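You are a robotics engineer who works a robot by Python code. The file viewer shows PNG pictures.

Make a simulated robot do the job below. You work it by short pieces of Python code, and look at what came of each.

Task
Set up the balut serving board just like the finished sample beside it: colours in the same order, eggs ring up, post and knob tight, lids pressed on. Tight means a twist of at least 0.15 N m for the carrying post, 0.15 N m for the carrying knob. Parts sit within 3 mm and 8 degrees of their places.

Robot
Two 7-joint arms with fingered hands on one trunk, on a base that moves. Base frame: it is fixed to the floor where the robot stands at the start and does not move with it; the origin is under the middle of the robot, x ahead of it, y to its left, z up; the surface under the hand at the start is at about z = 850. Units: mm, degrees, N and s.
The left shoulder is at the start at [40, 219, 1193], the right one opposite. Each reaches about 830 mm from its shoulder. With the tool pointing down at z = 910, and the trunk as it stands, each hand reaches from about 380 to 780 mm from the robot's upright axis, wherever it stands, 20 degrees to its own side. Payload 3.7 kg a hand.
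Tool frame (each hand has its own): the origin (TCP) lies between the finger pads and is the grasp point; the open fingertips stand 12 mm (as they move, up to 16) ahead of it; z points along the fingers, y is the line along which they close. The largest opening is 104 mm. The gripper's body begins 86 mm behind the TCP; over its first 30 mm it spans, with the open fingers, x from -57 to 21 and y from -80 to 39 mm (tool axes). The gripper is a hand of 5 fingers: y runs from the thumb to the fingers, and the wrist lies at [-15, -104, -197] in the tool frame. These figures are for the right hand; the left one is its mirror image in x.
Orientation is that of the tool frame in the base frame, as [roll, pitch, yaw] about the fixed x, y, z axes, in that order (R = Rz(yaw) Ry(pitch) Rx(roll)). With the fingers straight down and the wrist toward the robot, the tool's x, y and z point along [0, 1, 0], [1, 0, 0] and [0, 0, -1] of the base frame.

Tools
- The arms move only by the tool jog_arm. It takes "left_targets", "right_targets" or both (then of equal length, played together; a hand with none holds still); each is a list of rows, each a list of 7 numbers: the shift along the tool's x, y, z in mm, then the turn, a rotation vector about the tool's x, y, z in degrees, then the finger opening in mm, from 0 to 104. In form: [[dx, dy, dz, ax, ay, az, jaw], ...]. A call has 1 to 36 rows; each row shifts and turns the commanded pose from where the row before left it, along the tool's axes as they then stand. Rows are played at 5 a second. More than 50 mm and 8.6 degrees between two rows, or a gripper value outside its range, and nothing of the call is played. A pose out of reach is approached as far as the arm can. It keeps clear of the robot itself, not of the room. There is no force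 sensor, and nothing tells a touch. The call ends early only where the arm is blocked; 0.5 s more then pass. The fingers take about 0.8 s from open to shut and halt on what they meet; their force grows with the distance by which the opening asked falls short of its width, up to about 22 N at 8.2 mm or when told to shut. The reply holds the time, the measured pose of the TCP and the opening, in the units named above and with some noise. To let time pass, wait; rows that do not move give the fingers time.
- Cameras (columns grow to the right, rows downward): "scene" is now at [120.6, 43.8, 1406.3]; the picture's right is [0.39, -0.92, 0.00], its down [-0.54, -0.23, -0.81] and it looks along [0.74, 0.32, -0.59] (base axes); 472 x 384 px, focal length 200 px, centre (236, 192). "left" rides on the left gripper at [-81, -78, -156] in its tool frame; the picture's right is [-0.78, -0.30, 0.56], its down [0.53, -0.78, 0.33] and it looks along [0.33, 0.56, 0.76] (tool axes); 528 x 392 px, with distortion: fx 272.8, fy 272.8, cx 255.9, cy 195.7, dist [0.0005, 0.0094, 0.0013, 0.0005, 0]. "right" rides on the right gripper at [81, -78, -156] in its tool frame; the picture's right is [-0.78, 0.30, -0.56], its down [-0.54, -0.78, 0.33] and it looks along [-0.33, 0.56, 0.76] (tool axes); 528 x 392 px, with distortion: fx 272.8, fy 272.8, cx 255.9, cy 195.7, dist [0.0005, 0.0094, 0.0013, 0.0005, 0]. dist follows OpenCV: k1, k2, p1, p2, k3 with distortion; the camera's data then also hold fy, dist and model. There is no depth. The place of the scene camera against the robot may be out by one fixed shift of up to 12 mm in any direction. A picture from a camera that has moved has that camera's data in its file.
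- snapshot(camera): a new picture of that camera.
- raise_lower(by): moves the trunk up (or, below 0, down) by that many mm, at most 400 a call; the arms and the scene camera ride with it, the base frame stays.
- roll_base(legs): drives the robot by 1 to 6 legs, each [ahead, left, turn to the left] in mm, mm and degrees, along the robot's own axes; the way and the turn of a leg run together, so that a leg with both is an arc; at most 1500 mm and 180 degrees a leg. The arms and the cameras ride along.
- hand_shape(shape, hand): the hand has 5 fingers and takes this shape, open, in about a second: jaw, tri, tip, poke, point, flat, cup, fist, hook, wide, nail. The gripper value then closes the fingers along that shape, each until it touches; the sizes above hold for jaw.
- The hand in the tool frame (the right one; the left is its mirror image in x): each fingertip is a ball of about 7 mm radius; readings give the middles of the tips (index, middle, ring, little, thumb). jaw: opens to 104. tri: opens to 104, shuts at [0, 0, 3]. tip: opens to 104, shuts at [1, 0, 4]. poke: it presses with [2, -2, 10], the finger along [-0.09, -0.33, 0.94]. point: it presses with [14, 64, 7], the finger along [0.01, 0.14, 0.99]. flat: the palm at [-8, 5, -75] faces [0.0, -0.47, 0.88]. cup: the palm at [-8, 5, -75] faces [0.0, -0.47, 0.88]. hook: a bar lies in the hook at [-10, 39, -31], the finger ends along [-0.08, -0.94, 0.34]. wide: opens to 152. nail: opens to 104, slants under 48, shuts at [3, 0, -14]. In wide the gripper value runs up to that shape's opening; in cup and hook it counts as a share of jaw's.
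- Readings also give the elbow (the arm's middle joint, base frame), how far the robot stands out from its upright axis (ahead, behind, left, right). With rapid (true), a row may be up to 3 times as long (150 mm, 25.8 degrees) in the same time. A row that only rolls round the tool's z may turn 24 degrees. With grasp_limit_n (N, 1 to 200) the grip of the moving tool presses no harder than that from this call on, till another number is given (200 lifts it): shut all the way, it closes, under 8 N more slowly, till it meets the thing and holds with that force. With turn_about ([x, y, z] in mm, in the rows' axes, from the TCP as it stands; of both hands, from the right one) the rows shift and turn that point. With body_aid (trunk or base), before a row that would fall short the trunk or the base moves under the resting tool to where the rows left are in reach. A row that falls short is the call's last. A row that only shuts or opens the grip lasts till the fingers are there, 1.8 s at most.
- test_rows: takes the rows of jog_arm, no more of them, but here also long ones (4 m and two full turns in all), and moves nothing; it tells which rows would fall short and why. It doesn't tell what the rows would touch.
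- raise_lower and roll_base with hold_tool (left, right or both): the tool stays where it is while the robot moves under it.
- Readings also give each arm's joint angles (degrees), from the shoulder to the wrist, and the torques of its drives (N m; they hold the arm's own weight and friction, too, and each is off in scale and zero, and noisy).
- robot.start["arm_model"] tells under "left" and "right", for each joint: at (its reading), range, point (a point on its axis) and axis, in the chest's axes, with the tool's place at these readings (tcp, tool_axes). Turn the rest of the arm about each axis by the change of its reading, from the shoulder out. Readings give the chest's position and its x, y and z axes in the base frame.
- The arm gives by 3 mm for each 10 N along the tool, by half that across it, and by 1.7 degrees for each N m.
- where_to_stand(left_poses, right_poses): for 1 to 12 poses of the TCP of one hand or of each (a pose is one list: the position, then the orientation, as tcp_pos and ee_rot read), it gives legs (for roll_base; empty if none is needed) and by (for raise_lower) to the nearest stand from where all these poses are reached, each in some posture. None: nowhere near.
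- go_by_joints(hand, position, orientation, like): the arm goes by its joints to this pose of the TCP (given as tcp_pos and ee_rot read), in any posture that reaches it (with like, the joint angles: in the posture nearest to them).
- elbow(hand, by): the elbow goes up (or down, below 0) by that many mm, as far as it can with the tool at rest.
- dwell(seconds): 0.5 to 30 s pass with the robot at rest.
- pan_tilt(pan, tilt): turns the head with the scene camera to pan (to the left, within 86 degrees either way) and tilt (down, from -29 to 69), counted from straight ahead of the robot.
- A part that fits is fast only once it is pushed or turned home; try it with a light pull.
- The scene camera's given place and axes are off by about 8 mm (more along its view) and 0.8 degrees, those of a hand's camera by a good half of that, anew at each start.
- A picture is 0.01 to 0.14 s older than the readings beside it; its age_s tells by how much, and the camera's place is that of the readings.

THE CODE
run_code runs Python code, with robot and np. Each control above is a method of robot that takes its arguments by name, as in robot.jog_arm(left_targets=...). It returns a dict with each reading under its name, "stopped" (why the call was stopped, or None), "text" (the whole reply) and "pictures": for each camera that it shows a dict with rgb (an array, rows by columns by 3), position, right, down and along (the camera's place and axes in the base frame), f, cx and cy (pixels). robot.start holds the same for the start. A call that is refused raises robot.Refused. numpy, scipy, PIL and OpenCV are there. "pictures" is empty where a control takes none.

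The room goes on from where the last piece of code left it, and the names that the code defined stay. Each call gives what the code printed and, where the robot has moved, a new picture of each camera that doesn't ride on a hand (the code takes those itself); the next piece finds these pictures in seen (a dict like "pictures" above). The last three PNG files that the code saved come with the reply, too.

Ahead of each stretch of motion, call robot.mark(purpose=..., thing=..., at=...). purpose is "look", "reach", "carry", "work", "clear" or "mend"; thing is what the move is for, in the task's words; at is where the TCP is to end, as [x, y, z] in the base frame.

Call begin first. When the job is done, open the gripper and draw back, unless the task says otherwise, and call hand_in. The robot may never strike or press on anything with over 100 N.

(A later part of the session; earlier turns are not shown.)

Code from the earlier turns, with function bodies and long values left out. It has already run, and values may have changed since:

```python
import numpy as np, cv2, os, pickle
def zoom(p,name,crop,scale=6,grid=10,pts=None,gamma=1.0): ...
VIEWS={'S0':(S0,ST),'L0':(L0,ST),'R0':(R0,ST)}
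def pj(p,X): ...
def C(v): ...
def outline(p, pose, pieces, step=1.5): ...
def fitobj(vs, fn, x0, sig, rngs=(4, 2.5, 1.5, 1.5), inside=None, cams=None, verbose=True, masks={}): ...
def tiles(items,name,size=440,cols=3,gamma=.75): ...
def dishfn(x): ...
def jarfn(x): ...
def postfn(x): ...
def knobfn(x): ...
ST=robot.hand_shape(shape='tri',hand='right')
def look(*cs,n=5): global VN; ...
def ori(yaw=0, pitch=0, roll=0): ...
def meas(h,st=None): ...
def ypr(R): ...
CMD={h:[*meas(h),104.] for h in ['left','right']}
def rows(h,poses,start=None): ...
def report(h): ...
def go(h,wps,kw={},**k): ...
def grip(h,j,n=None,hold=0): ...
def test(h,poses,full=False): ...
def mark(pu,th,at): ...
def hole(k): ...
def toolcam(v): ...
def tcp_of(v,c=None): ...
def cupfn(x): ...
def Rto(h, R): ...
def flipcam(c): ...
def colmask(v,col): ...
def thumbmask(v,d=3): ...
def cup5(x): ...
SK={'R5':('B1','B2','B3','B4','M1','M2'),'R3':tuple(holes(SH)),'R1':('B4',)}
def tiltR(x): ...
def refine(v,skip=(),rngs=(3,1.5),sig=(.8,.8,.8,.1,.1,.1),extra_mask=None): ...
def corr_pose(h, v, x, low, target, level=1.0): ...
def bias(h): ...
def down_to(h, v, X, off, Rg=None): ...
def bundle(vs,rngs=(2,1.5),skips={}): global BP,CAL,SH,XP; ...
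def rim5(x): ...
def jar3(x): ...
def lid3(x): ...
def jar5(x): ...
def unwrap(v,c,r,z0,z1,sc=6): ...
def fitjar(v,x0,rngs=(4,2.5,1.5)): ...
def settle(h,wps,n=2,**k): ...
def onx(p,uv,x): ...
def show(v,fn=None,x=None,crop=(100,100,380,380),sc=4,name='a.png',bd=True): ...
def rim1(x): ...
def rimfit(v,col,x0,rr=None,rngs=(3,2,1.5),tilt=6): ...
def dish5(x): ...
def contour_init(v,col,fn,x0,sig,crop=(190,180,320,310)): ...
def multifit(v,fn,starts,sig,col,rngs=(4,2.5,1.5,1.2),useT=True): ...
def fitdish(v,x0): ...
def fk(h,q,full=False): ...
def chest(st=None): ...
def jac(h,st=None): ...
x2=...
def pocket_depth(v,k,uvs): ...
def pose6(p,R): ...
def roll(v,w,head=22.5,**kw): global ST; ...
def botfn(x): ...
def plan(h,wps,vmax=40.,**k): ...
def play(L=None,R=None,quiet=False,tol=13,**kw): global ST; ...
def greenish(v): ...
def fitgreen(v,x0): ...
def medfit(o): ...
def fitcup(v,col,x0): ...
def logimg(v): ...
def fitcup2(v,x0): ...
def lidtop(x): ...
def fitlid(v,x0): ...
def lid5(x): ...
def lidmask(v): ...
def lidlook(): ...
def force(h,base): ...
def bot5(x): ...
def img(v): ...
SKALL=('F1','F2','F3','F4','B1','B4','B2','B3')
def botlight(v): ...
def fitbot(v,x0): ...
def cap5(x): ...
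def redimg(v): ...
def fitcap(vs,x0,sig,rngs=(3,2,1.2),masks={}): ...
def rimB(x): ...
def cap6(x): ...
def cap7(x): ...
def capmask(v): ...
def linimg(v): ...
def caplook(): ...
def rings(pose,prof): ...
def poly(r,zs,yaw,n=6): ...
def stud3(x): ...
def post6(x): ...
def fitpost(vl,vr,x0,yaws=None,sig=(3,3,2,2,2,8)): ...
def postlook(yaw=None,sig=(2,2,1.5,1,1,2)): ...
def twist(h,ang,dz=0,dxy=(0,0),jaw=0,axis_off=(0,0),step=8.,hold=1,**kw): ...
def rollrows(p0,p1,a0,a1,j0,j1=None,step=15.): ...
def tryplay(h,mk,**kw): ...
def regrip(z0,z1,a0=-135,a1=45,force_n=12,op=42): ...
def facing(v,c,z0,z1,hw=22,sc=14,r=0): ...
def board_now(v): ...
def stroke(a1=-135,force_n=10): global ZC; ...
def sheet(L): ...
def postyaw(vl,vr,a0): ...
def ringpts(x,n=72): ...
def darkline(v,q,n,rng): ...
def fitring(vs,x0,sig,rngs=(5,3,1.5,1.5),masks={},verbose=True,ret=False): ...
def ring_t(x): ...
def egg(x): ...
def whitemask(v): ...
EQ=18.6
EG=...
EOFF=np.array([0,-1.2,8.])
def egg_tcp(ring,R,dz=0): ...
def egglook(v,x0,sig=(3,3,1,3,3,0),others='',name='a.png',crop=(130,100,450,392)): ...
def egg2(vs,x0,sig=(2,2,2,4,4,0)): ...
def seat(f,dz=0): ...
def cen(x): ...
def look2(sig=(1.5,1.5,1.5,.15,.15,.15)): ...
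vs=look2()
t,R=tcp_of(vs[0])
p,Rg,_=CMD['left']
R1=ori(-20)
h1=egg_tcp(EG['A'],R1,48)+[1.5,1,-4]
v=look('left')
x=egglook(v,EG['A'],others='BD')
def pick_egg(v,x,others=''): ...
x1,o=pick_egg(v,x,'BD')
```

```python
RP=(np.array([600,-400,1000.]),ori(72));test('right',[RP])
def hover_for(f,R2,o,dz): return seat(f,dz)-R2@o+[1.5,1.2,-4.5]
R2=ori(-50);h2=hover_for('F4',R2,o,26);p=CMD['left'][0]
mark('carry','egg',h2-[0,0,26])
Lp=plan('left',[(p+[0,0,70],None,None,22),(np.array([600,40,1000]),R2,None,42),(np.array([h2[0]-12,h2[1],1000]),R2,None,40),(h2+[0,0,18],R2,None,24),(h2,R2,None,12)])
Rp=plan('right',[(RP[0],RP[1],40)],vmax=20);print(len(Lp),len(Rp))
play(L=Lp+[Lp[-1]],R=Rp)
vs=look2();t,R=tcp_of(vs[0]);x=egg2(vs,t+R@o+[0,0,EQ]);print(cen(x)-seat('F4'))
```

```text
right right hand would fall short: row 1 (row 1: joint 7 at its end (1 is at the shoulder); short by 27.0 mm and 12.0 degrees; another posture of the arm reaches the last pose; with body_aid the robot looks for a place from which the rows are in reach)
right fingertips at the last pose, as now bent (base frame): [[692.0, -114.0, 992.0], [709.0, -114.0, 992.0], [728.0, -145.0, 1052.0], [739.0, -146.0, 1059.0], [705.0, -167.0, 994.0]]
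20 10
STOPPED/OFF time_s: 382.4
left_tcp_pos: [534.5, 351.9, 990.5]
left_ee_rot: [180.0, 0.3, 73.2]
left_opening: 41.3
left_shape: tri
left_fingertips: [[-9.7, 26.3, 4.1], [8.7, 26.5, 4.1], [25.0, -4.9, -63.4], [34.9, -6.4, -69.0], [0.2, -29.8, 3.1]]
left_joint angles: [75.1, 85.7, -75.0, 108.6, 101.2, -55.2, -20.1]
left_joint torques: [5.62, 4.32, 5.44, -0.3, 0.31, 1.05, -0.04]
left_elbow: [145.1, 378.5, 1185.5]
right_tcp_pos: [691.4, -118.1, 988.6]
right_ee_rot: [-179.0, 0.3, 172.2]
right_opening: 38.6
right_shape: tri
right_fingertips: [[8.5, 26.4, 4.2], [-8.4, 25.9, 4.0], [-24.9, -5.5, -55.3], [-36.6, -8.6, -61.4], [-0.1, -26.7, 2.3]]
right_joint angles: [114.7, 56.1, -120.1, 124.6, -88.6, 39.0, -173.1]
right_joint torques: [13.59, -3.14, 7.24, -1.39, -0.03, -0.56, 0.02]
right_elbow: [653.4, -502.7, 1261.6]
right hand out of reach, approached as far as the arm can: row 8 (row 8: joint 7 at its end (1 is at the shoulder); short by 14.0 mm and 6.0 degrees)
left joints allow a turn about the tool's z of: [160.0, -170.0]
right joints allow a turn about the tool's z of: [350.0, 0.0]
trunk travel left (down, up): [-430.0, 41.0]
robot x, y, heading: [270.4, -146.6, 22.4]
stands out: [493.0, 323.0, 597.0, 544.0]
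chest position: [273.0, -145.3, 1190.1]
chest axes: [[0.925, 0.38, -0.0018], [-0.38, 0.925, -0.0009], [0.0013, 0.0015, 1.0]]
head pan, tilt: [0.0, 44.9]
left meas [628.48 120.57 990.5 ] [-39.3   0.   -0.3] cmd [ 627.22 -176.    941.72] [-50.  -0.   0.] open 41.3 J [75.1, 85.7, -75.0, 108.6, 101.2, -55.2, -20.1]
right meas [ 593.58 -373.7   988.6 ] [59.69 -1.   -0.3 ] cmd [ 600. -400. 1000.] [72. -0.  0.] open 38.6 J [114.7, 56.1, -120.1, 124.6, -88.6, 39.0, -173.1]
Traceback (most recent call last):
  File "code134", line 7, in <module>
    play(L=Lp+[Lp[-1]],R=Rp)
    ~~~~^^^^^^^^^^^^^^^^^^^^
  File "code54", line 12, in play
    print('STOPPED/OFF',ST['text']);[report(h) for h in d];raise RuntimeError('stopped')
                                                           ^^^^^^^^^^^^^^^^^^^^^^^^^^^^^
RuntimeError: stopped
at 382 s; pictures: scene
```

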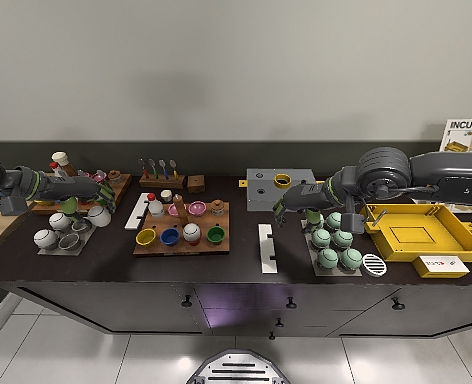

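```python
print([ (i,Lp[i][0].round(1),ypr(Lp[i][1]).round(1)) for i in (6,7,8)],[ (i,Rp[i][0].round(1),ypr(Rp[i][1]).round(1)) for i in (6,7,8)])
k=int(np.argmin([np.linalg.norm(a[0]-meas('left')[0]) for a in Lp]));print(k,Lp[k][0]-meas('left')[0])
CMD['left']=list(Lp[k]);CMD['right']=[meas('right')[0]+[3,0,4],meas('right')[1],40]
assert np.linalg.norm(Lp[k][0]-meas('left')[0])<8
settle('left',[(np.array([603,30,1000]),R2,None,42),(np.array([h2[0]-12,h2[1],1000]),R2,None,40),(h2+[0,0,18],R2,None,24),(h2,R2,None,12)],n=1)
vs=look2();t,R=tcp_of(vs[0]);x=egg2(vs,t+R@o+[0,0,EQ]);print(cen(x)-seat('F4'))
```

```text
[(6, array([643.8, 156.9, 978.3]), array([-34.,  -0.,   0.])), (7, array([629.4, 118.4, 985.4]), array([-39.3,  -0. ,   0. ])), (8, array([615. ,  79.9, 992.6]), array([-44.5,  -0. ,   0. ]))] [(6, array([ 598.3, -373.9,  993.4]), array([60.2, -0. ,  0. ])), (7, array([ 599.2, -387. ,  996.7]), array([66.1, -0. ,  0. ])), (8, array([ 599.8, -396.1,  999. ]), array([70.2, -0. ,  0. ]))]
7 [ 0.9  -2.2  -5.06]
15 rows, t 386.2 trunk [-430.0, 41.0]
left meas [ 628.73 -177.52  945.5 ] [-50.    0.1  -0.3] cmd [ 627.22 -176.    941.72] [-50.  -0.   0.] open 39.2 J [76.5, 45.0, -84.2, 118.6, 63.6, -57.3, 27.9]
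L87 board pts 33 med 0.07 [-1.29  0.26  0.69  0.04 -0.01 -0.03]
R87 board pts 58 med 0.09 [ 0.71  0.03  0.96  0.   -0.05 -0.03]
[ 628.54 -175.55  956.38   -0.36   -0.96   17.4 ] [('L87', 24), ('R87', 25)] med 0.00
tcp [ 628.01 -177.9   945.8 ] [-50.     0.04  -0.23] egg centre in tool [ 2.11 -1.18  8.01]
[ 2.09 -0.14 25.19]
at 386 s; pictures: scene, a.png, b.png
```

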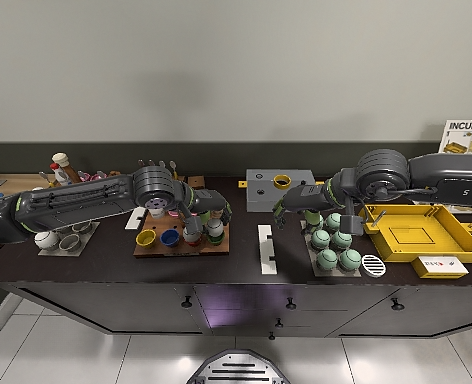

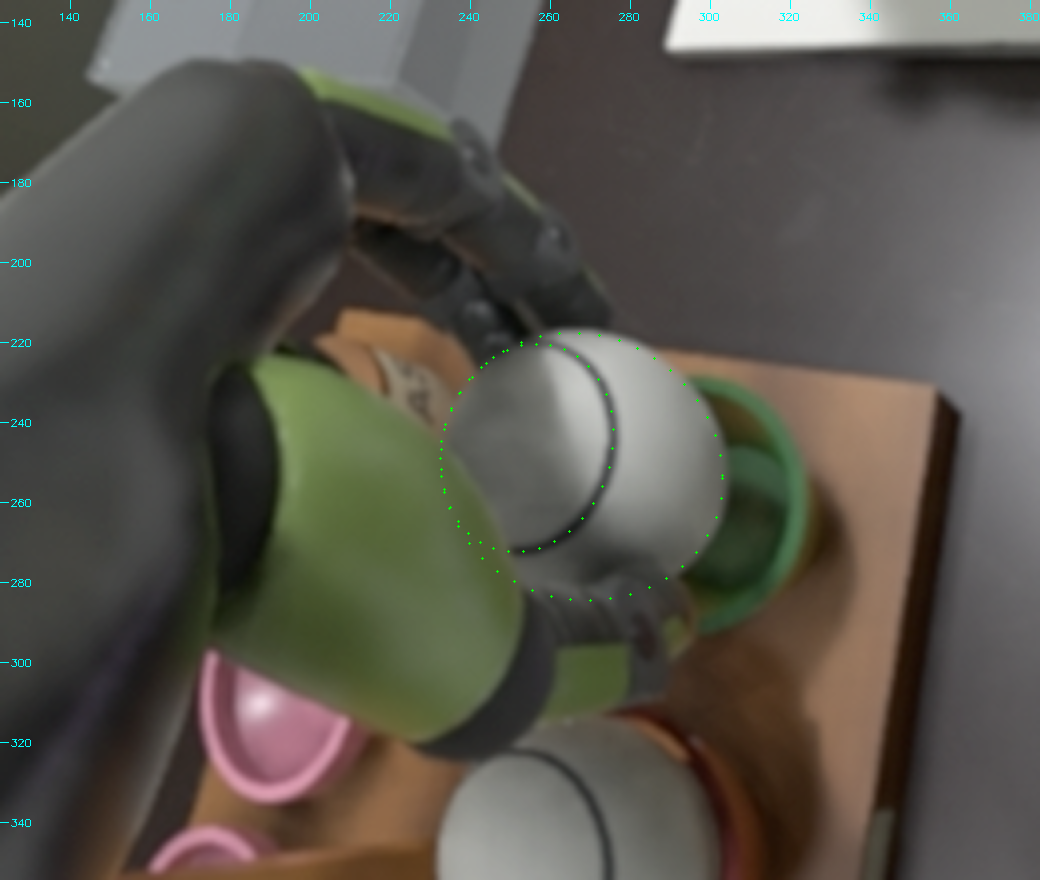

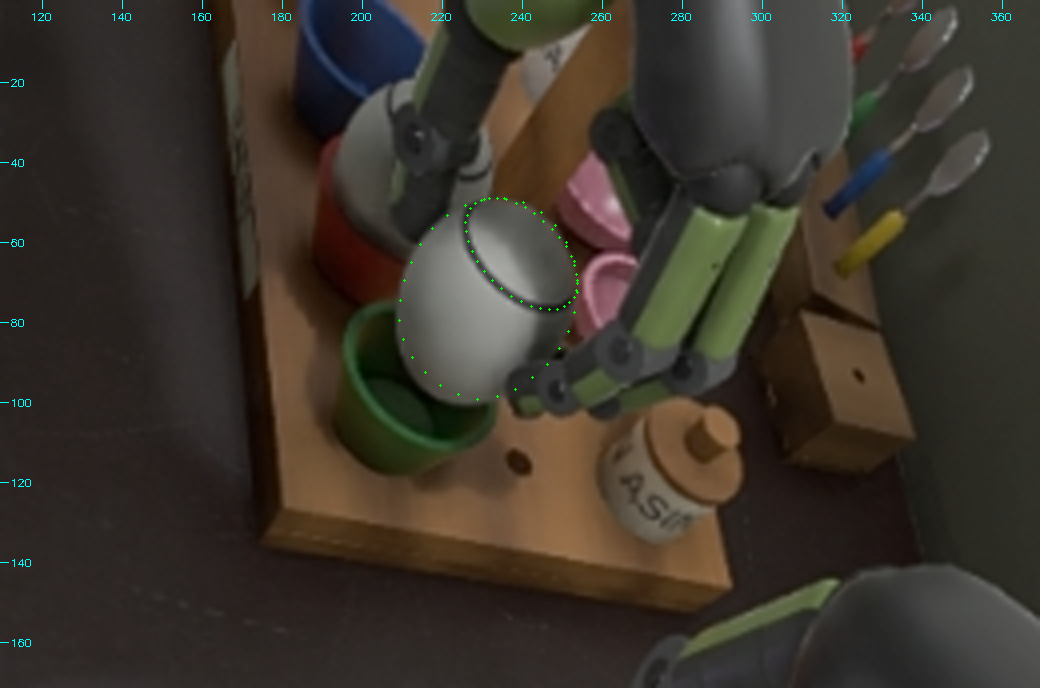

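```python
def lower_egg(f,x,o,dz=.8):
    d=seat(f,dz)-cen(x);p=CMD['left'][0];print(d)
    settle('left',[(p+d+[0,0,12],None,None,12),(p+d,None,None,5)],n=1)
    vs=look2();t,R=tcp_of(vs[0]);x=egg2(vs,t+R@o+[0,0,EQ]);print('off seat',cen(x)-seat(f));return vs,x
vs,x=lower_egg('F4',x,o)
```

```text
[ -2.09   0.14 -24.39]
6 rows, t 387.6 trunk [-430.0, 41.0]
left meas [ 624.53 -177.72  922.8 ] [-50.    0.   -0.3] cmd [ 625.13 -175.86  917.34] [-50.  -0.   0.] open 39.2 J [73.5, 44.9, -85.4, 118.5, 59.7, -55.6, 28.7]
L88 board pts 32 med 0.10 [-1.21 -0.37 -0.16 -0.04  0.03 -0.03]
R88 board pts 52 med 0.08 [ 0.64  0.08  0.83  0.02 -0.06 -0.05]
[ 625.12 -175.9   932.62   -1.02   -1.17   17.4 ] [('L88', 24), ('R88', 24)] med 0.01
tcp [ 623.66 -178.37  922.74] [-50.01   0.09  -0.3 ] egg centre in tool [ 2.83 -0.47  8.7 ]
off seat [-1.26 -0.71  1.43]
at 388 s; pictures: scene, a.png, b.png
```

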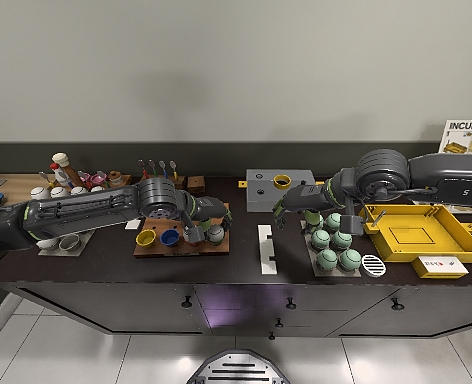

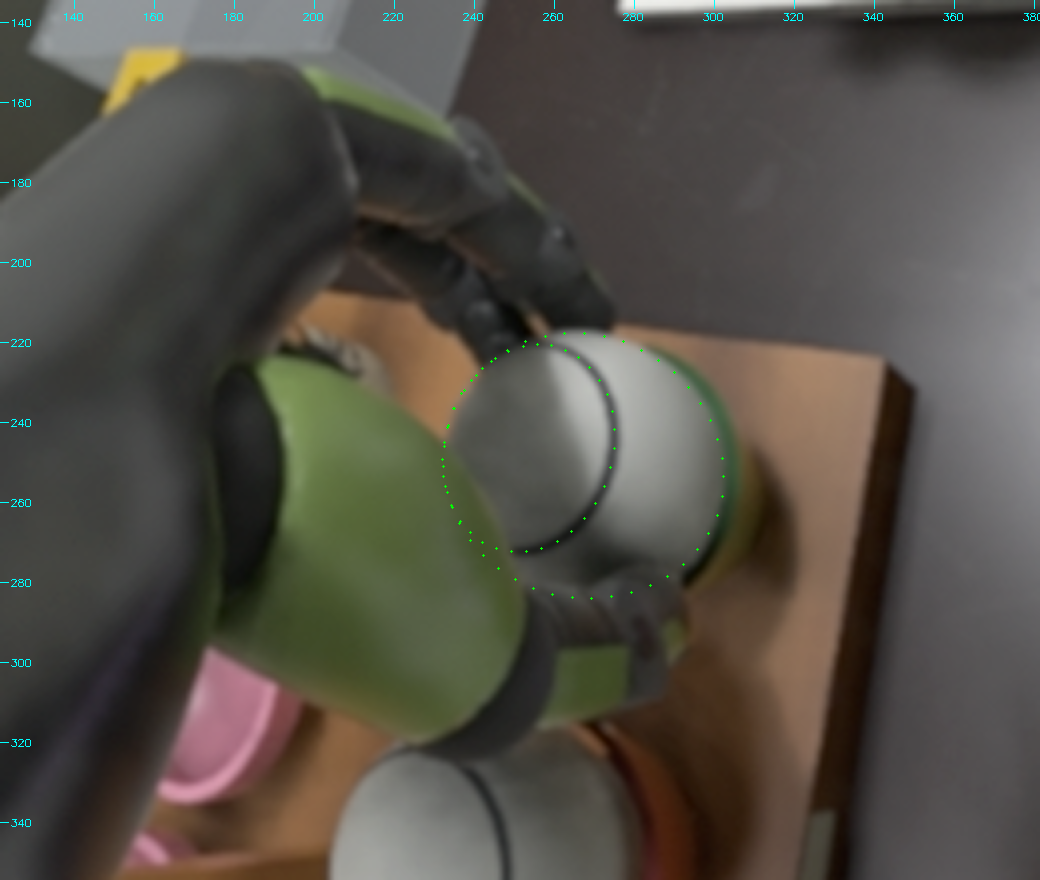

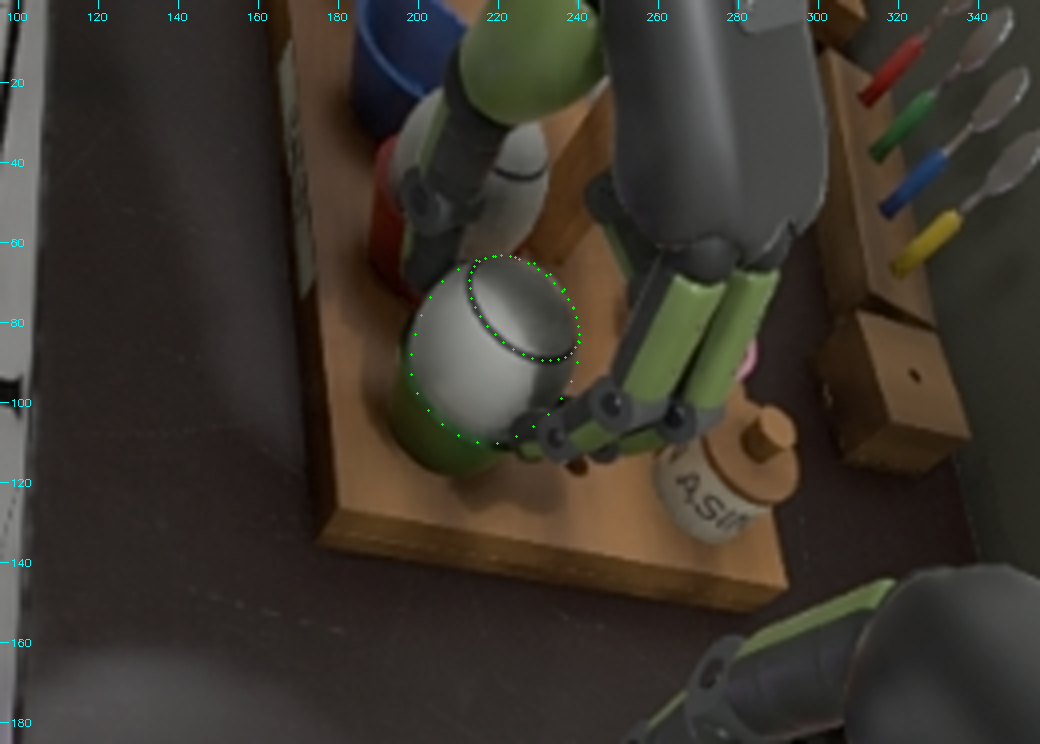

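```python
p=CMD['left'][0];settle('left',[(p+[1.1,.6,-2],None,None,3)],n=0)
p,Rg,_=CMD['left'];mark('clear','egg',p+[0,0,55])
play(L=[(p,Rg,58)],quiet=True)
R1=ori(-60);h1=egg_tcp(EG['D'],R1,48)+[0,1,-4]
mark('reach','egg',h1)
settle('left',[(p+[-3,0,72],None,60,24),(np.array([603,0,992]),None,60),(h1+[-3,-20,35],R1,60),(h1,R1,60,20)],n=1)
vs=look('left','right');v=vs[0];x=egglook(v,EG['D'],others='B')
SK[vs[1]]=SKALL;refine(vs[1],SKALL)
for f in ('F3','F4'): xx=fitring([vs[1]],[*(seat(f)+[0,0,EQ]),0,0,17.4],(1,1,2,4,4,0));print(f,cen(xx)-seat(f))
zoom(VIEWS[vs[1]][0],'b.png',(140,0,400,180),4,grid=20,gamma=.8)
```

```text
1 rows, t 388.3 trunk [-430.0, 41.0]
left meas [ 626.31 -176.3   920.9 ] [-50.    0.1  -0.3] cmd [ 626.23 -175.26  915.34] [-50.  -0.   0.] open 39.8 J [73.3, 45.1, -85.5, 118.2, 59.7, -55.2, 28.3]
21 rows, t 394.7 trunk [-430.0, 41.0]
left meas [623.19 319.97 941.7 ] [-60.    0.1  -0.3] cmd [622.4  321.96 937.4 ] [-60.  -0.   0.] open 60.0 J [74.5, 76.8, -79.9, 53.4, 127.5, -81.5, -88.4]
[622.99 323.25 903.69  -1.62  -3.26  17.4 ] [('L89', 45)] med 0.01
tcp [624.76 320.91 940.48] [-59.85   0.07  -0.37] egg centre in tool [ 0.66 -2.   55.35]
R89 board pts 87 med 0.13 [ 0.17 -0.5  -0.   -0.01  0.01 -0.05]
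[ 623.45 -109.15  932.54    3.76   -1.74   17.4 ] [('R89', 35)] med 0.03
F3 [0.46 1.42 1.39]
[ 626.18 -175.09  931.8     2.65   -1.54   17.4 ] [('R89', 38)] med 0.01
F4 [-0.09  1.29  0.63]
at 395 s; pictures: scene, a.png, b.png
```

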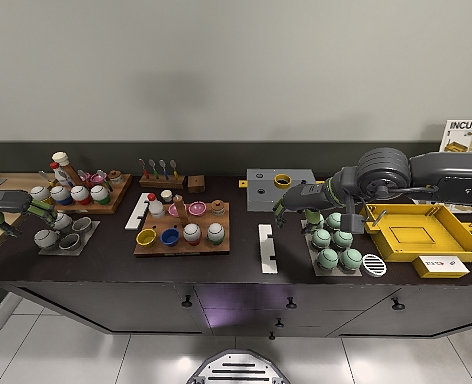

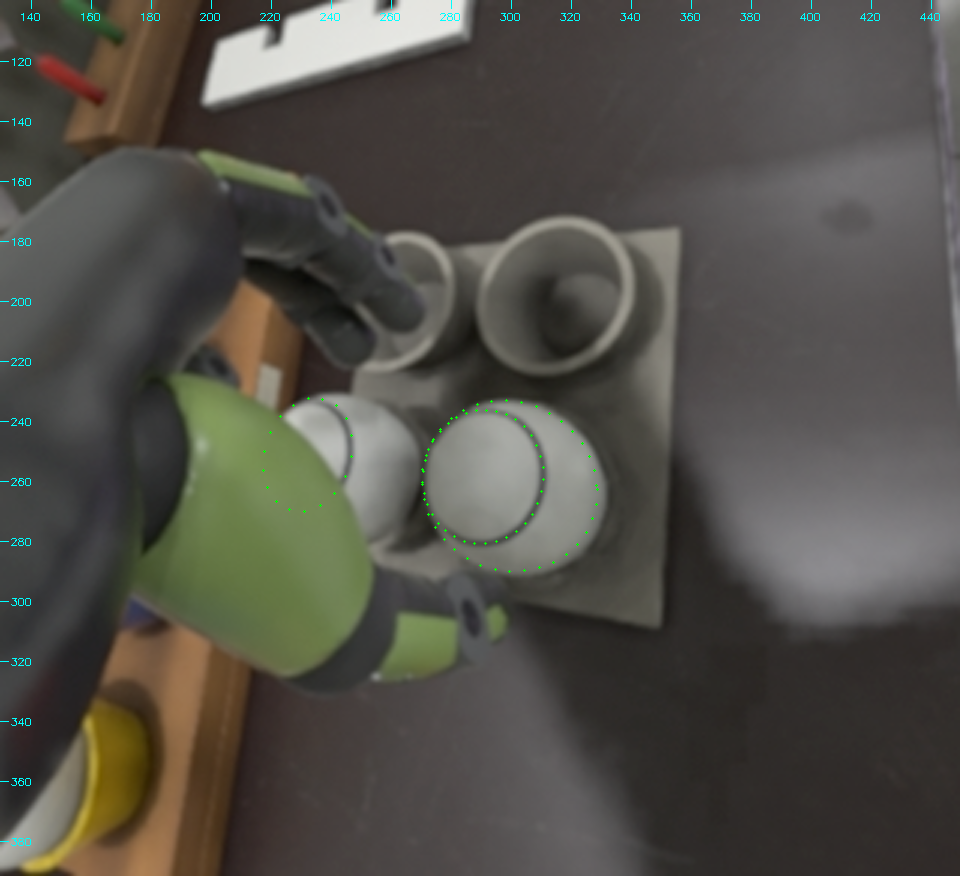

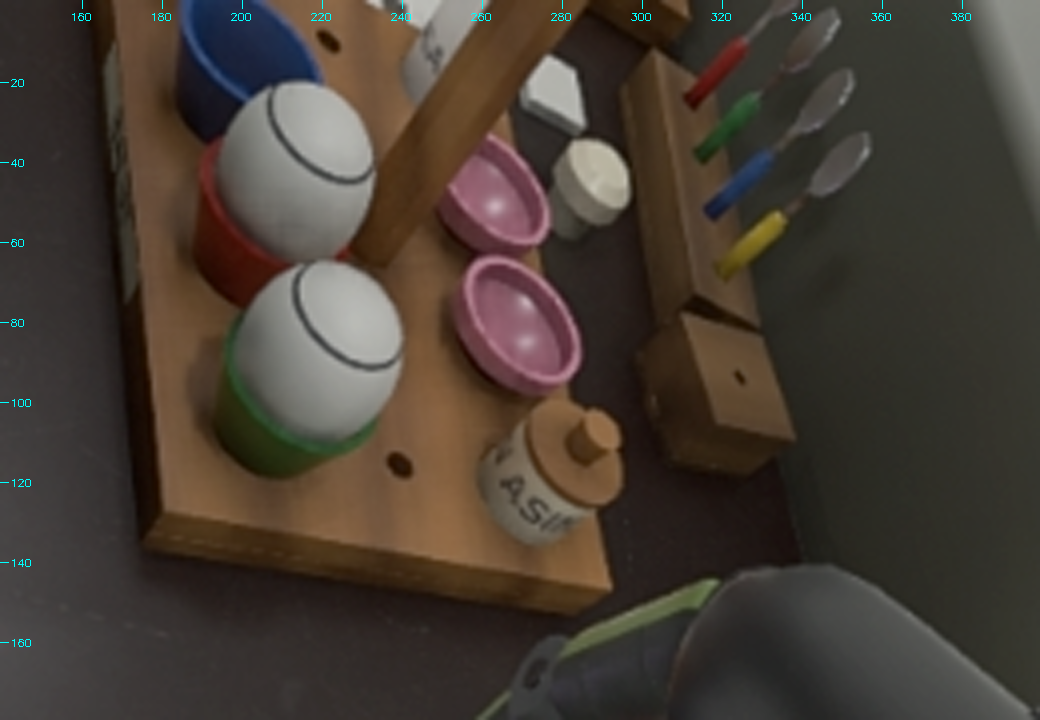

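```python
x[3:5]*=.3
x1,o=pick_egg(v,x,'B')
R2=ori(30);h2=hover_for('F2',R2,o,26);p=CMD['left'][0]
Lp=plan('left',[(p+[0,0,70],ori(-52),None,22),(np.array([612,70,975]),ori(20),None,42),(np.array([h2[0]-4,h2[1]+6,972]),R2,None,36),(h2,R2,None,12)])
r=robot.test_rows(left_targets=rows('left',Lp));print(len(Lp),r['text'][:300])
```

```text
[621.6  323.14 890.31]
6 rows, t 396.0 trunk [-430.0, 41.0]
left meas [621.2  321.98 894.  ] [-60.    0.2  -0.4] cmd [621.6  323.14 890.31] [-60.  -0.   0.] open 60.0 J [67.5, 74.7, -80.0, 50.1, 131.2, -77.2, -94.0]
[622.14 322.14 903.02   0.49  -0.64  17.4 ] [('L90', 33)] med 0.01
tcp [621.73 321.42 892.7 ] [-59.95   0.24  -0.23] egg centre in tool [ 1.01 -0.49  8.27]
1 rows, t 397.3 trunk [-430.0, 41.0]
left meas [621.04 322.38 894.2 ] [-59.9   0.1  -0.3] cmd [621.6  323.14 890.31] [-60.  -0.   0.] open 39.2 J [67.5, 74.8, -80.0, 50.1, 131.2, -77.2, -93.9]
tips [[-8.9, 26.8, 3.2], [7.7, 26.2, 4.3], [25.1, -6.8, -57.1], [35.7, -7.8, -62.5], [0.0, -29.9, 3.2]]
[620.94 323.71 902.35   0.1   -0.36  17.4 ] [('L91', 26)] med 0.01
tcp [621.64 321.79 892.9 ] [-59.89   0.21  -0.21] egg centre in tool [ 0.52 -2.01  9.13]
21 every row is in reach
left fingertips at the last pose, as now bent (base frame): [[616.0, 213.0, 944.0], [603.0, 223.0, 944.0], [569.0, 208.0, 1005.0], [560.0, 214.0, 1011.0], [575.0, 174.0, 945.0]]
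at 397 s; pictures: scene, a.png
```

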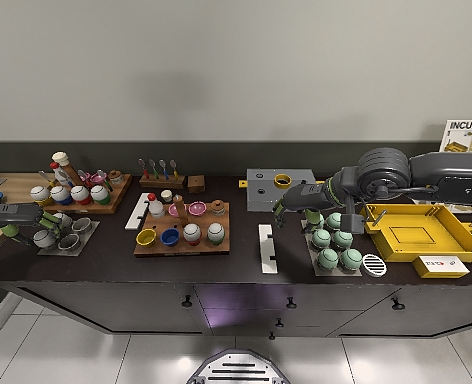

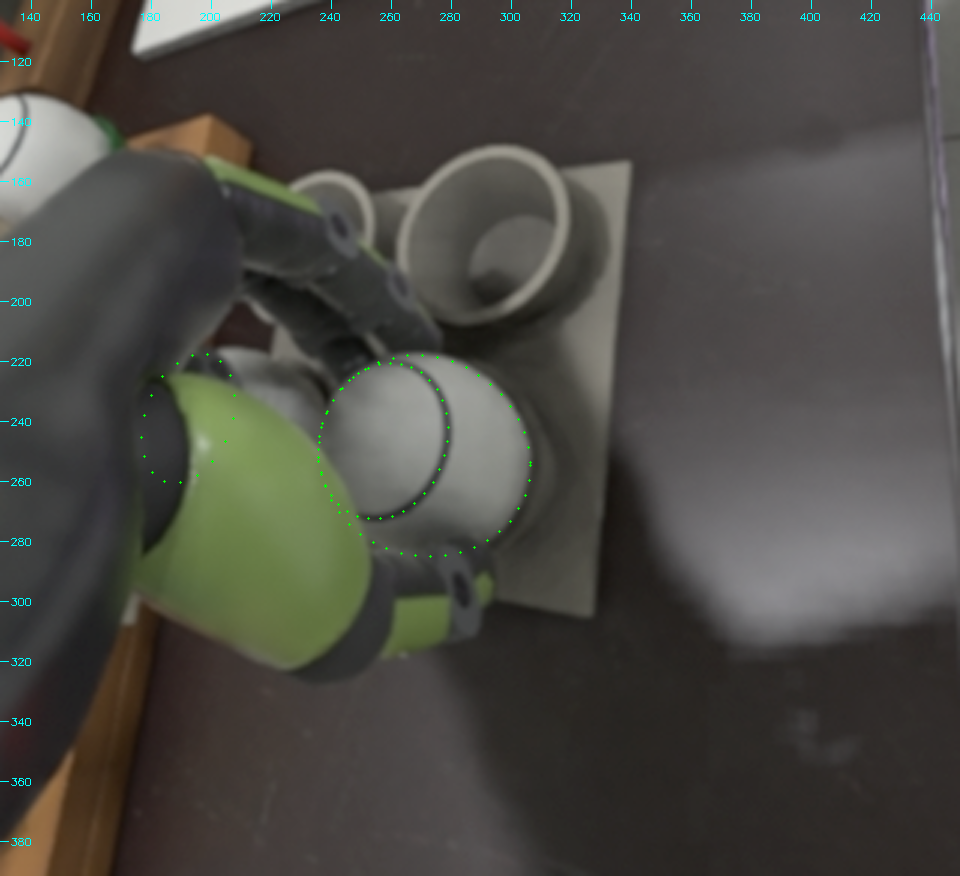

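```python
mark('carry','egg',h2-[0,0,26])
play(L=Lp+[Lp[-1]])
vs=look2();t,R=tcp_of(vs[0]);x=egg2(vs,t+R@o+[0,0,EQ]);print(cen(x)-seat('F2'))
```

```text
22 rows, t 402.5 trunk [-430.0, 41.0]
left meas [622.46 -44.49 950.2 ] [30.  -0.2  0. ] cmd [623.89 -42.89 943.23] [30. -0.  0.] open 39.3 J [73.4, 48.4, -81.2, 129.2, 43.4, -104.9, 103.7]
L92 board pts 64 med 0.10 [-0.82 -0.5   0.37 -0.01 -0.02 -0.06]
R92 board pts 73 med 0.10 [-0.34 -0.57  0.27  0.06  0.03 -0.07]
[621.71 -44.16 957.43   1.    -0.67  17.4 ] [('L92', 33)] med 0.01
tcp [623.93 -43.57 948.23] [29.95 -0.22  0.04] egg centre in tool [ 0.76 -1.83  9.4 ]
[ 1.55  0.82 26.23]
at 403 s; pictures: scene, a.png, b.png
```

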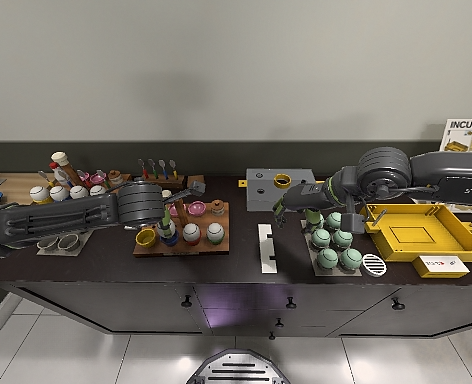

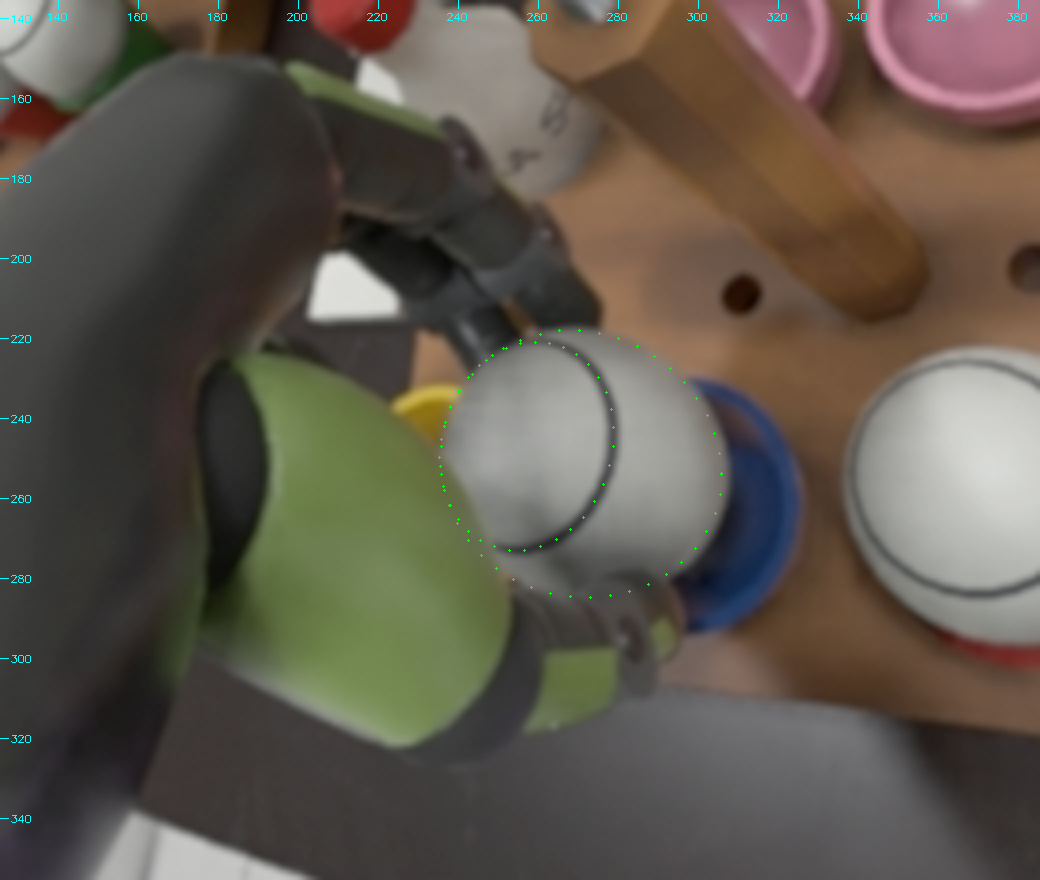

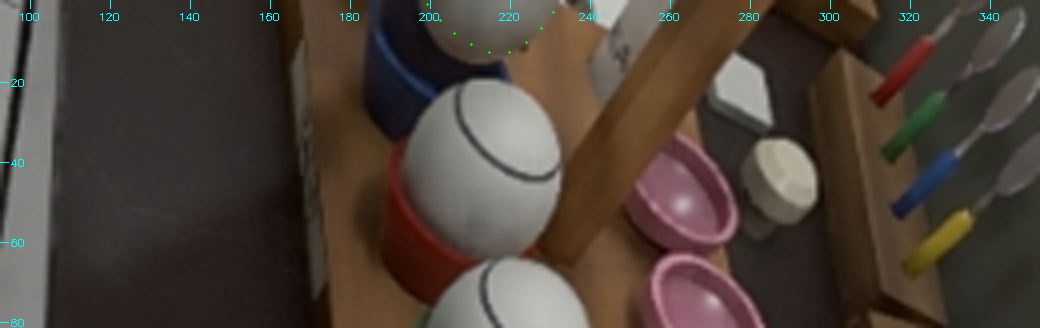

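```python
for f in ('F3','F4'):
    xx=fitring(list(vs),[*(seat(f)+[0,0,EQ]),0,0,17.4],(2,2,2,6,6,0));print(f,cen(xx)-seat(f))
vs,x=lower_egg('F2',x,o,dz=0)
```

```text
[ 623.86 -108.69  931.23   -0.41   -0.16   17.4 ] [('L92', 55), ('R92', 34)] med 0.01
F3 [0.36 0.53 0.03]
[ 625.81 -175.38  931.81    1.63    1.21   17.4 ] [('L92', 38), ('R92', 38)] med 0.01
F4 [-1.35  0.68  0.62]
[ -1.55  -0.82 -26.23]
6 rows, t 403.8 trunk [-430.0, 41.0]
left meas [622.55 -47.67 922.3 ] [30.  -0.2  0. ] cmd [622.34 -43.71 917.  ] [30. -0.  0.] open 39.4 J [71.3, 47.9, -84.4, 128.1, 39.6, -102.4, 105.3]
L93 board pts 60 med 0.12 [ 0.24 -0.09 -0.5   0.02 -0.05 -0.13]
R93 board pts 66 med 0.09 [-0.2  -0.2  -0.01  0.02  0.02 -0.06]
[621.31 -46.3  931.56   0.99  -1.2   17.4 ] [('L93', 32), ('R93', 13)] med 0.01
tcp [623.62 -45.82 921.66] [29.96 -0.2   0.02] egg centre in tool [ 0.81 -1.71  8.7 ]
off seat [ 1.32 -1.33  0.36]
at 404 s; pictures: scene, a.png, b.png
```

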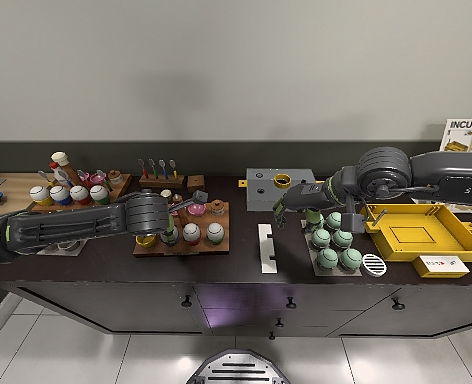

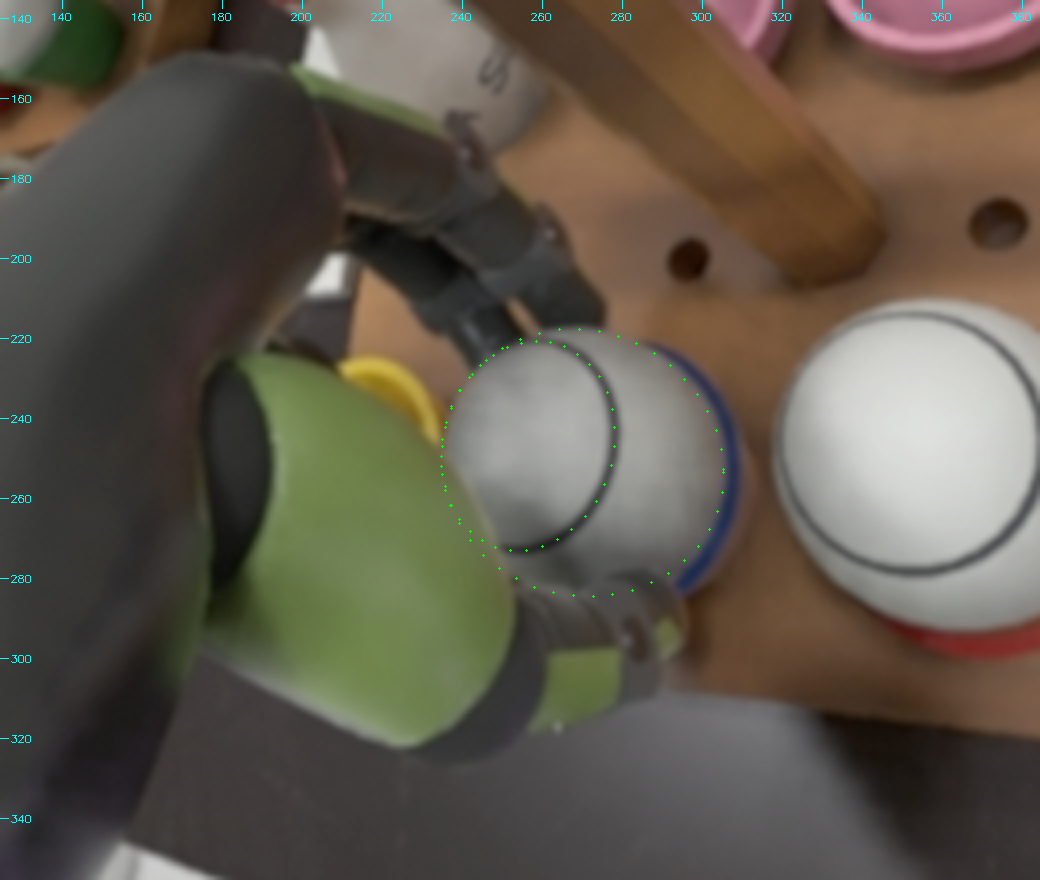

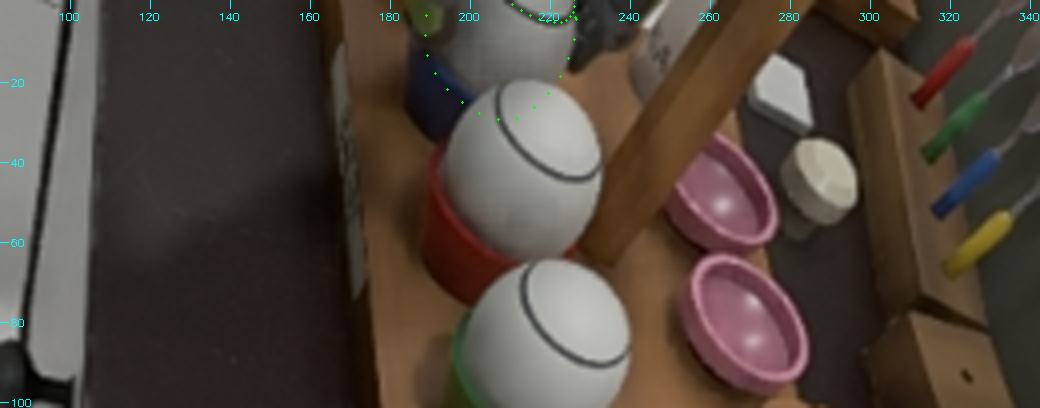

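```python
p=CMD['left'][0];settle('left',[(p+[-1.,1.1,-.4],None,None,3)],n=0)
p,Rg,_=CMD['left'];mark('clear','egg',p+[0,0,55])
play(L=[(p,Rg,58)],quiet=True)
R1=ori(10);h1=egg_tcp(EG['B'],R1,48)+[0,1,-4]
mark('reach','egg',h1)
Lp=plan('left',[(p+[-2,2,62],None,60,24),(np.array([615,80,982]),ori(25),60),(h1+[-8,-20,32],R1,60),(h1,R1,60,20)])
r=robot.test_rows(left_targets=rows('left',Lp));print(len(Lp),r['text'][:100]);assert 'every row is in reach' in r['text']
play(L=Lp+[Lp[-1]])
v=look('left');x=egglook(v,EG['B'])
```

```text
1 rows, t 404.3 trunk [-430.0, 41.0]
left meas [621.11 -43.29 921.2 ] [30.  -0.2 -0.1] cmd [621.34 -42.61 916.6 ] [30. -0.  0.] open 39.4 J [71.2, 48.4, -84.5, 128.4, 39.5, -102.1, 105.2]
16 every row is in reach
left fingertips at the last pose, as now bent (base frame): [[545.0, 569.0, 93
17 rows, t 410.1 trunk [-430.0, 41.0]
left meas [683.83 320.83 944.1 ] [10.  -0.1 -0.1] cmd [684.98 321.41 937.4 ] [10. -0.  0.] open 58.4 J [65.6, 83.8, -72.8, 83.1, 80.7, -46.3, 12.7]
[682.9  321.7  903.77  -0.58   0.19  17.4 ] [('L94', 41)] med 0.00
tcp [684.15 320.41 943.46] [ 9.96 -0.17 -0.01] egg centre in tool [ 1.31 -0.93 58.29]
at 410 s; pictures: scene, a.png
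```

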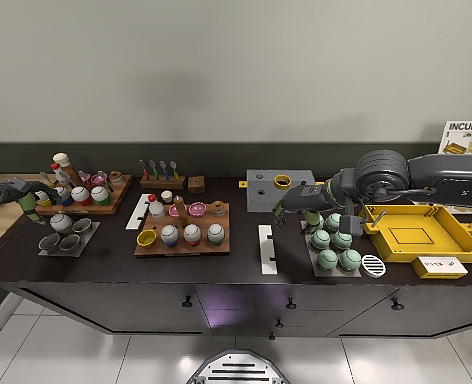

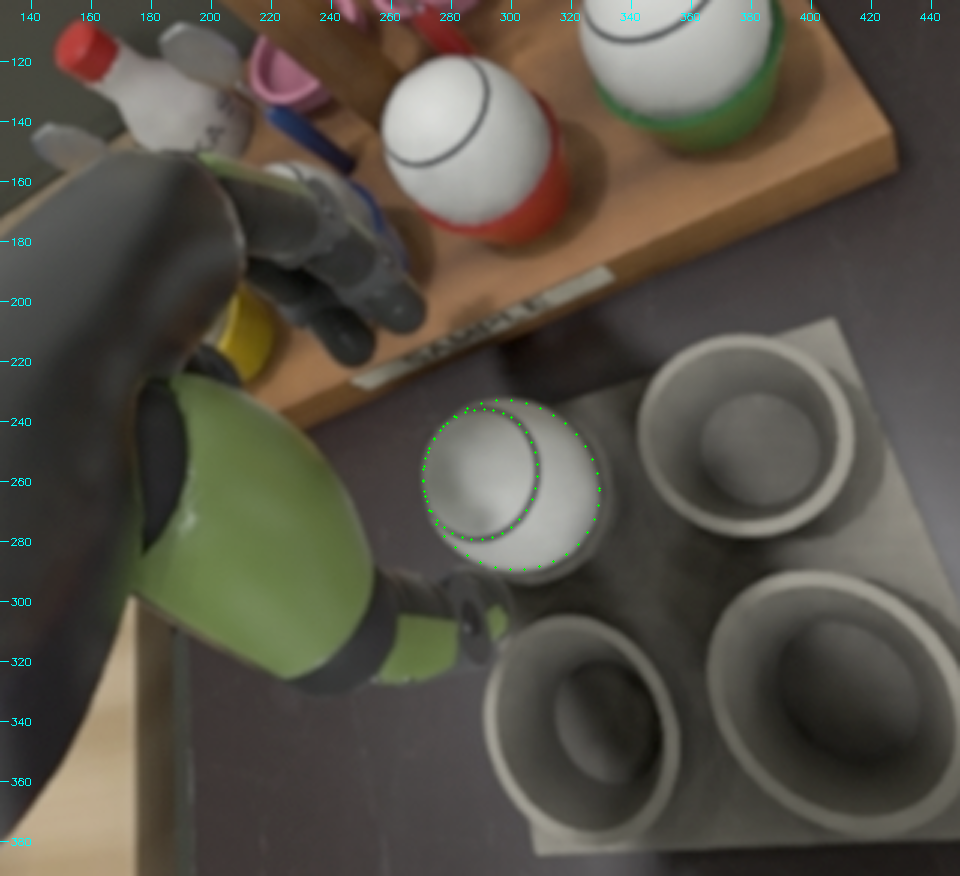

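```python
V_SAMPLE=v
x[2]+=1.2
x1,o=pick_egg(v,x,'')
assert ST['left_opening']<45
R2=ori(10);h2=hover_for('F1',R2,o,26)+[-1,0,-1.5];p=CMD['left'][0]
Lp=plan('left',[(p+[0,0,66],None,None,22),(np.array([h2[0],h2[1]+25,968]),R2,None,42),(h2,R2,None,12)])
r=robot.test_rows(left_targets=rows('left',Lp));print(len(Lp),r['text'][:100]);assert 'every row is in reach' in r['text']
mark('carry','egg',h2-[0,0,26])
play(L=Lp+[Lp[-1]])
vs=look2();t,R=tcp_of(vs[0]);x=egg2(vs[:1],t+R@o+[0,0,EQ]);print(cen(x)-seat('F1'))
for f in ('F2','F3'):
    xx=fitring(list(vs),[*(seat(f)+[0,0,EQ]),0,0,17.4],(2,2,2,6,6,0));print(f,cen(xx)-seat(f))
```

```text
[684.87 322.71 888.61]
6 rows, t 411.4 trunk [-430.0, 41.0]
left meas [685.25 321.11 891.7 ] [10.  -0.1 -0.1] cmd [684.87 322.71 888.61] [10. -0.  0.] open 58.4 J [60.2, 81.5, -75.2, 80.2, 80.0, -38.5, 13.4]
[682.11 320.73 904.4    0.34   0.31  17.4 ] [('L95', 28)] med 0.01
tcp [684.43 320.37 890.98] [10.04 -0.16 -0.  ] egg centre in tool [ 0.89 -2.3   5.19]
1 rows, t 412.7 trunk [-434.0, 38.0]
left meas [685.02 321.1  892.  ] [10.  -0.  -0.1] cmd [684.87 322.71 888.61] [10. -0.  0.] open 40.8 J [60.2, 81.5, -75.2, 80.3, 79.9, -38.5, 13.5]
tips [[-9.5, 25.1, 3.8], [7.6, 27.4, 4.0], [25.5, -6.8, -57.3], [35.5, -7.7, -63.8], [0.0, -30.4, 2.7]]
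[682.48 320.92 904.47   0.03   0.26  17.4 ] [('L96', 25)] med 0.00
tcp [684.3  320.25 891.32] [10.05 -0.14  0.  ] egg centre in tool [ 1.   -1.74  5.45]
16 every row is in reach
left fingertips at the last pose, as now bent (base frame): [[591.0, 264.0, 93
17 rows, t 416.5 trunk [-434.0, 38.0]
left meas [619.74  20.82 943.1 ] [10.1 -0.2  0. ] cmd [620.68  23.19 938.05] [10. -0.  0.] open 40.0 J [64.1, 68.6, -73.4, 131.8, 42.5, -79.6, 75.2]
L97 board pts 65 med 0.06 [-0.72  0.53 -0.03  0.02  0.01  0.04]
R97 board pts 69 med 0.11 [-0.27 -0.32  0.18  0.02  0.02 -0.05]
[618.14  21.63 955.28   0.95  -0.62  17.4 ] [('L97', 35)] med 0.02
tcp [620.44  20.69 942.09] [ 9.98 -0.06 -0.  ] egg centre in tool [ 1.6  -1.85  5.41]
[ 0.05 -0.73 24.09]
[620.89 -44.95 931.22  -1.23   0.53  17.4 ] [('L97', 47), ('R97', 11)] med 0.01
F2 [ 0.33 -0.69  0.02]
[ 623.71 -108.71  931.28    0.71   -0.02   17.4 ] [('L97', 51), ('R97', 35)] med 0.01
F3 [0.16 0.87 0.08]
at 417 s; pictures: scene, a.png
```

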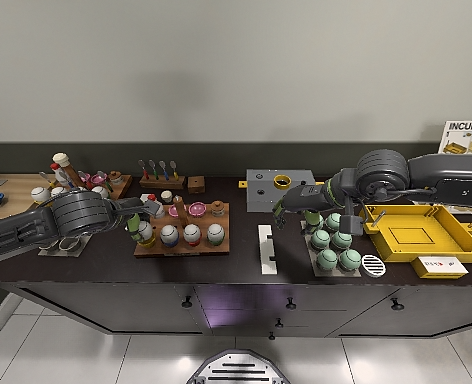

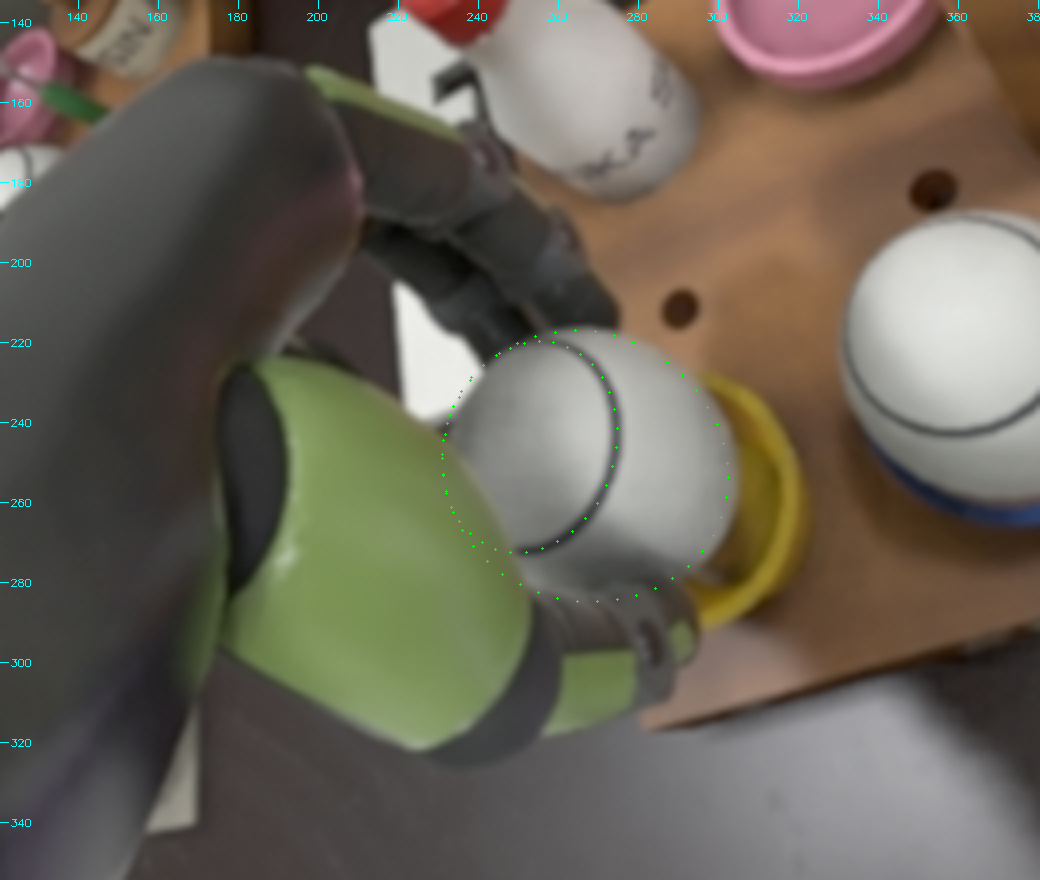

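```python
d=seat('F1',.5)-cen(x);p=CMD['left'][0];print(d)
settle('left',[(p+d+[0,0,12],None,None,12),(p+d,None,None,5)],n=1)
vs=look2();t,R=tcp_of(vs[0]);x=egg2(vs[:1],t+R@o+[0,0,EQ]);print('off seat',cen(x)-seat('F1'))
ims=[]
for v in ('L94','L95','L84','L78','L89','L86','R97','L1'):
    print(v,pj(C(v),np.array([[835,262,955],[835,328,955],[903,60,946]],float)).round(0).tolist())
zoom(VIEWS['L94'][0],'b.png',(130,0,400,170),5,grid=20,gamma=.8)
```

```text
[ -0.05   0.73 -23.59]
6 rows, t 418.7 trunk [-434.0, 38.0]
left meas [621.25  21.06 919.6 ] [ 9.9 -0.1 -0.1] cmd [620.63  23.92 914.46] [10. -0.  0.] open 40.1 J [60.9, 68.2, -74.9, 130.6, 38.3, -77.1, 76.5]
L98 board pts 53 med 0.11 [-0.47  0.68 -0.51  0.05  0.   -0.05]
R98 board pts 71 med 0.09 [-0.26 -0.43  0.15  0.05  0.02 -0.06]
[618.6   21.93 931.82   0.22  -0.48  17.4 ] [('L98', 35)] med 0.01
tcp [620.83  20.77 918.7 ] [ 9.96 -0.    0.01] egg centre in tool [ 1.58 -1.84  5.48]
off seat [ 0.46 -0.67  0.62]
L94 [[283.0, 53.0], [223.0, 96.0], [546.0, -212.0]]
L95 [[247.0, -2.0], [181.0, 56.0], [605.0, -427.0]]
L84 [[171.0, 148.0], [134.0, 197.0], [265.0, -19.0]]
L78 [[146.0, 205.0], [134.0, 256.0], [169.0, 69.0]]
L89 [[113.0, 187.0], [95.0, 243.0], [136.0, 74.0]]
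L86 [[126.0, 122.0], [85.0, 180.0], [236.0, -66.0]]
R97 [[304.0, -79.0], [299.0, -101.0], [344.0, 18.0]]
L1 [[274.0, 99.0], [244.0, 124.0], [366.0, -7.0]]
at 419 s; pictures: scene, a.png, b.png
```

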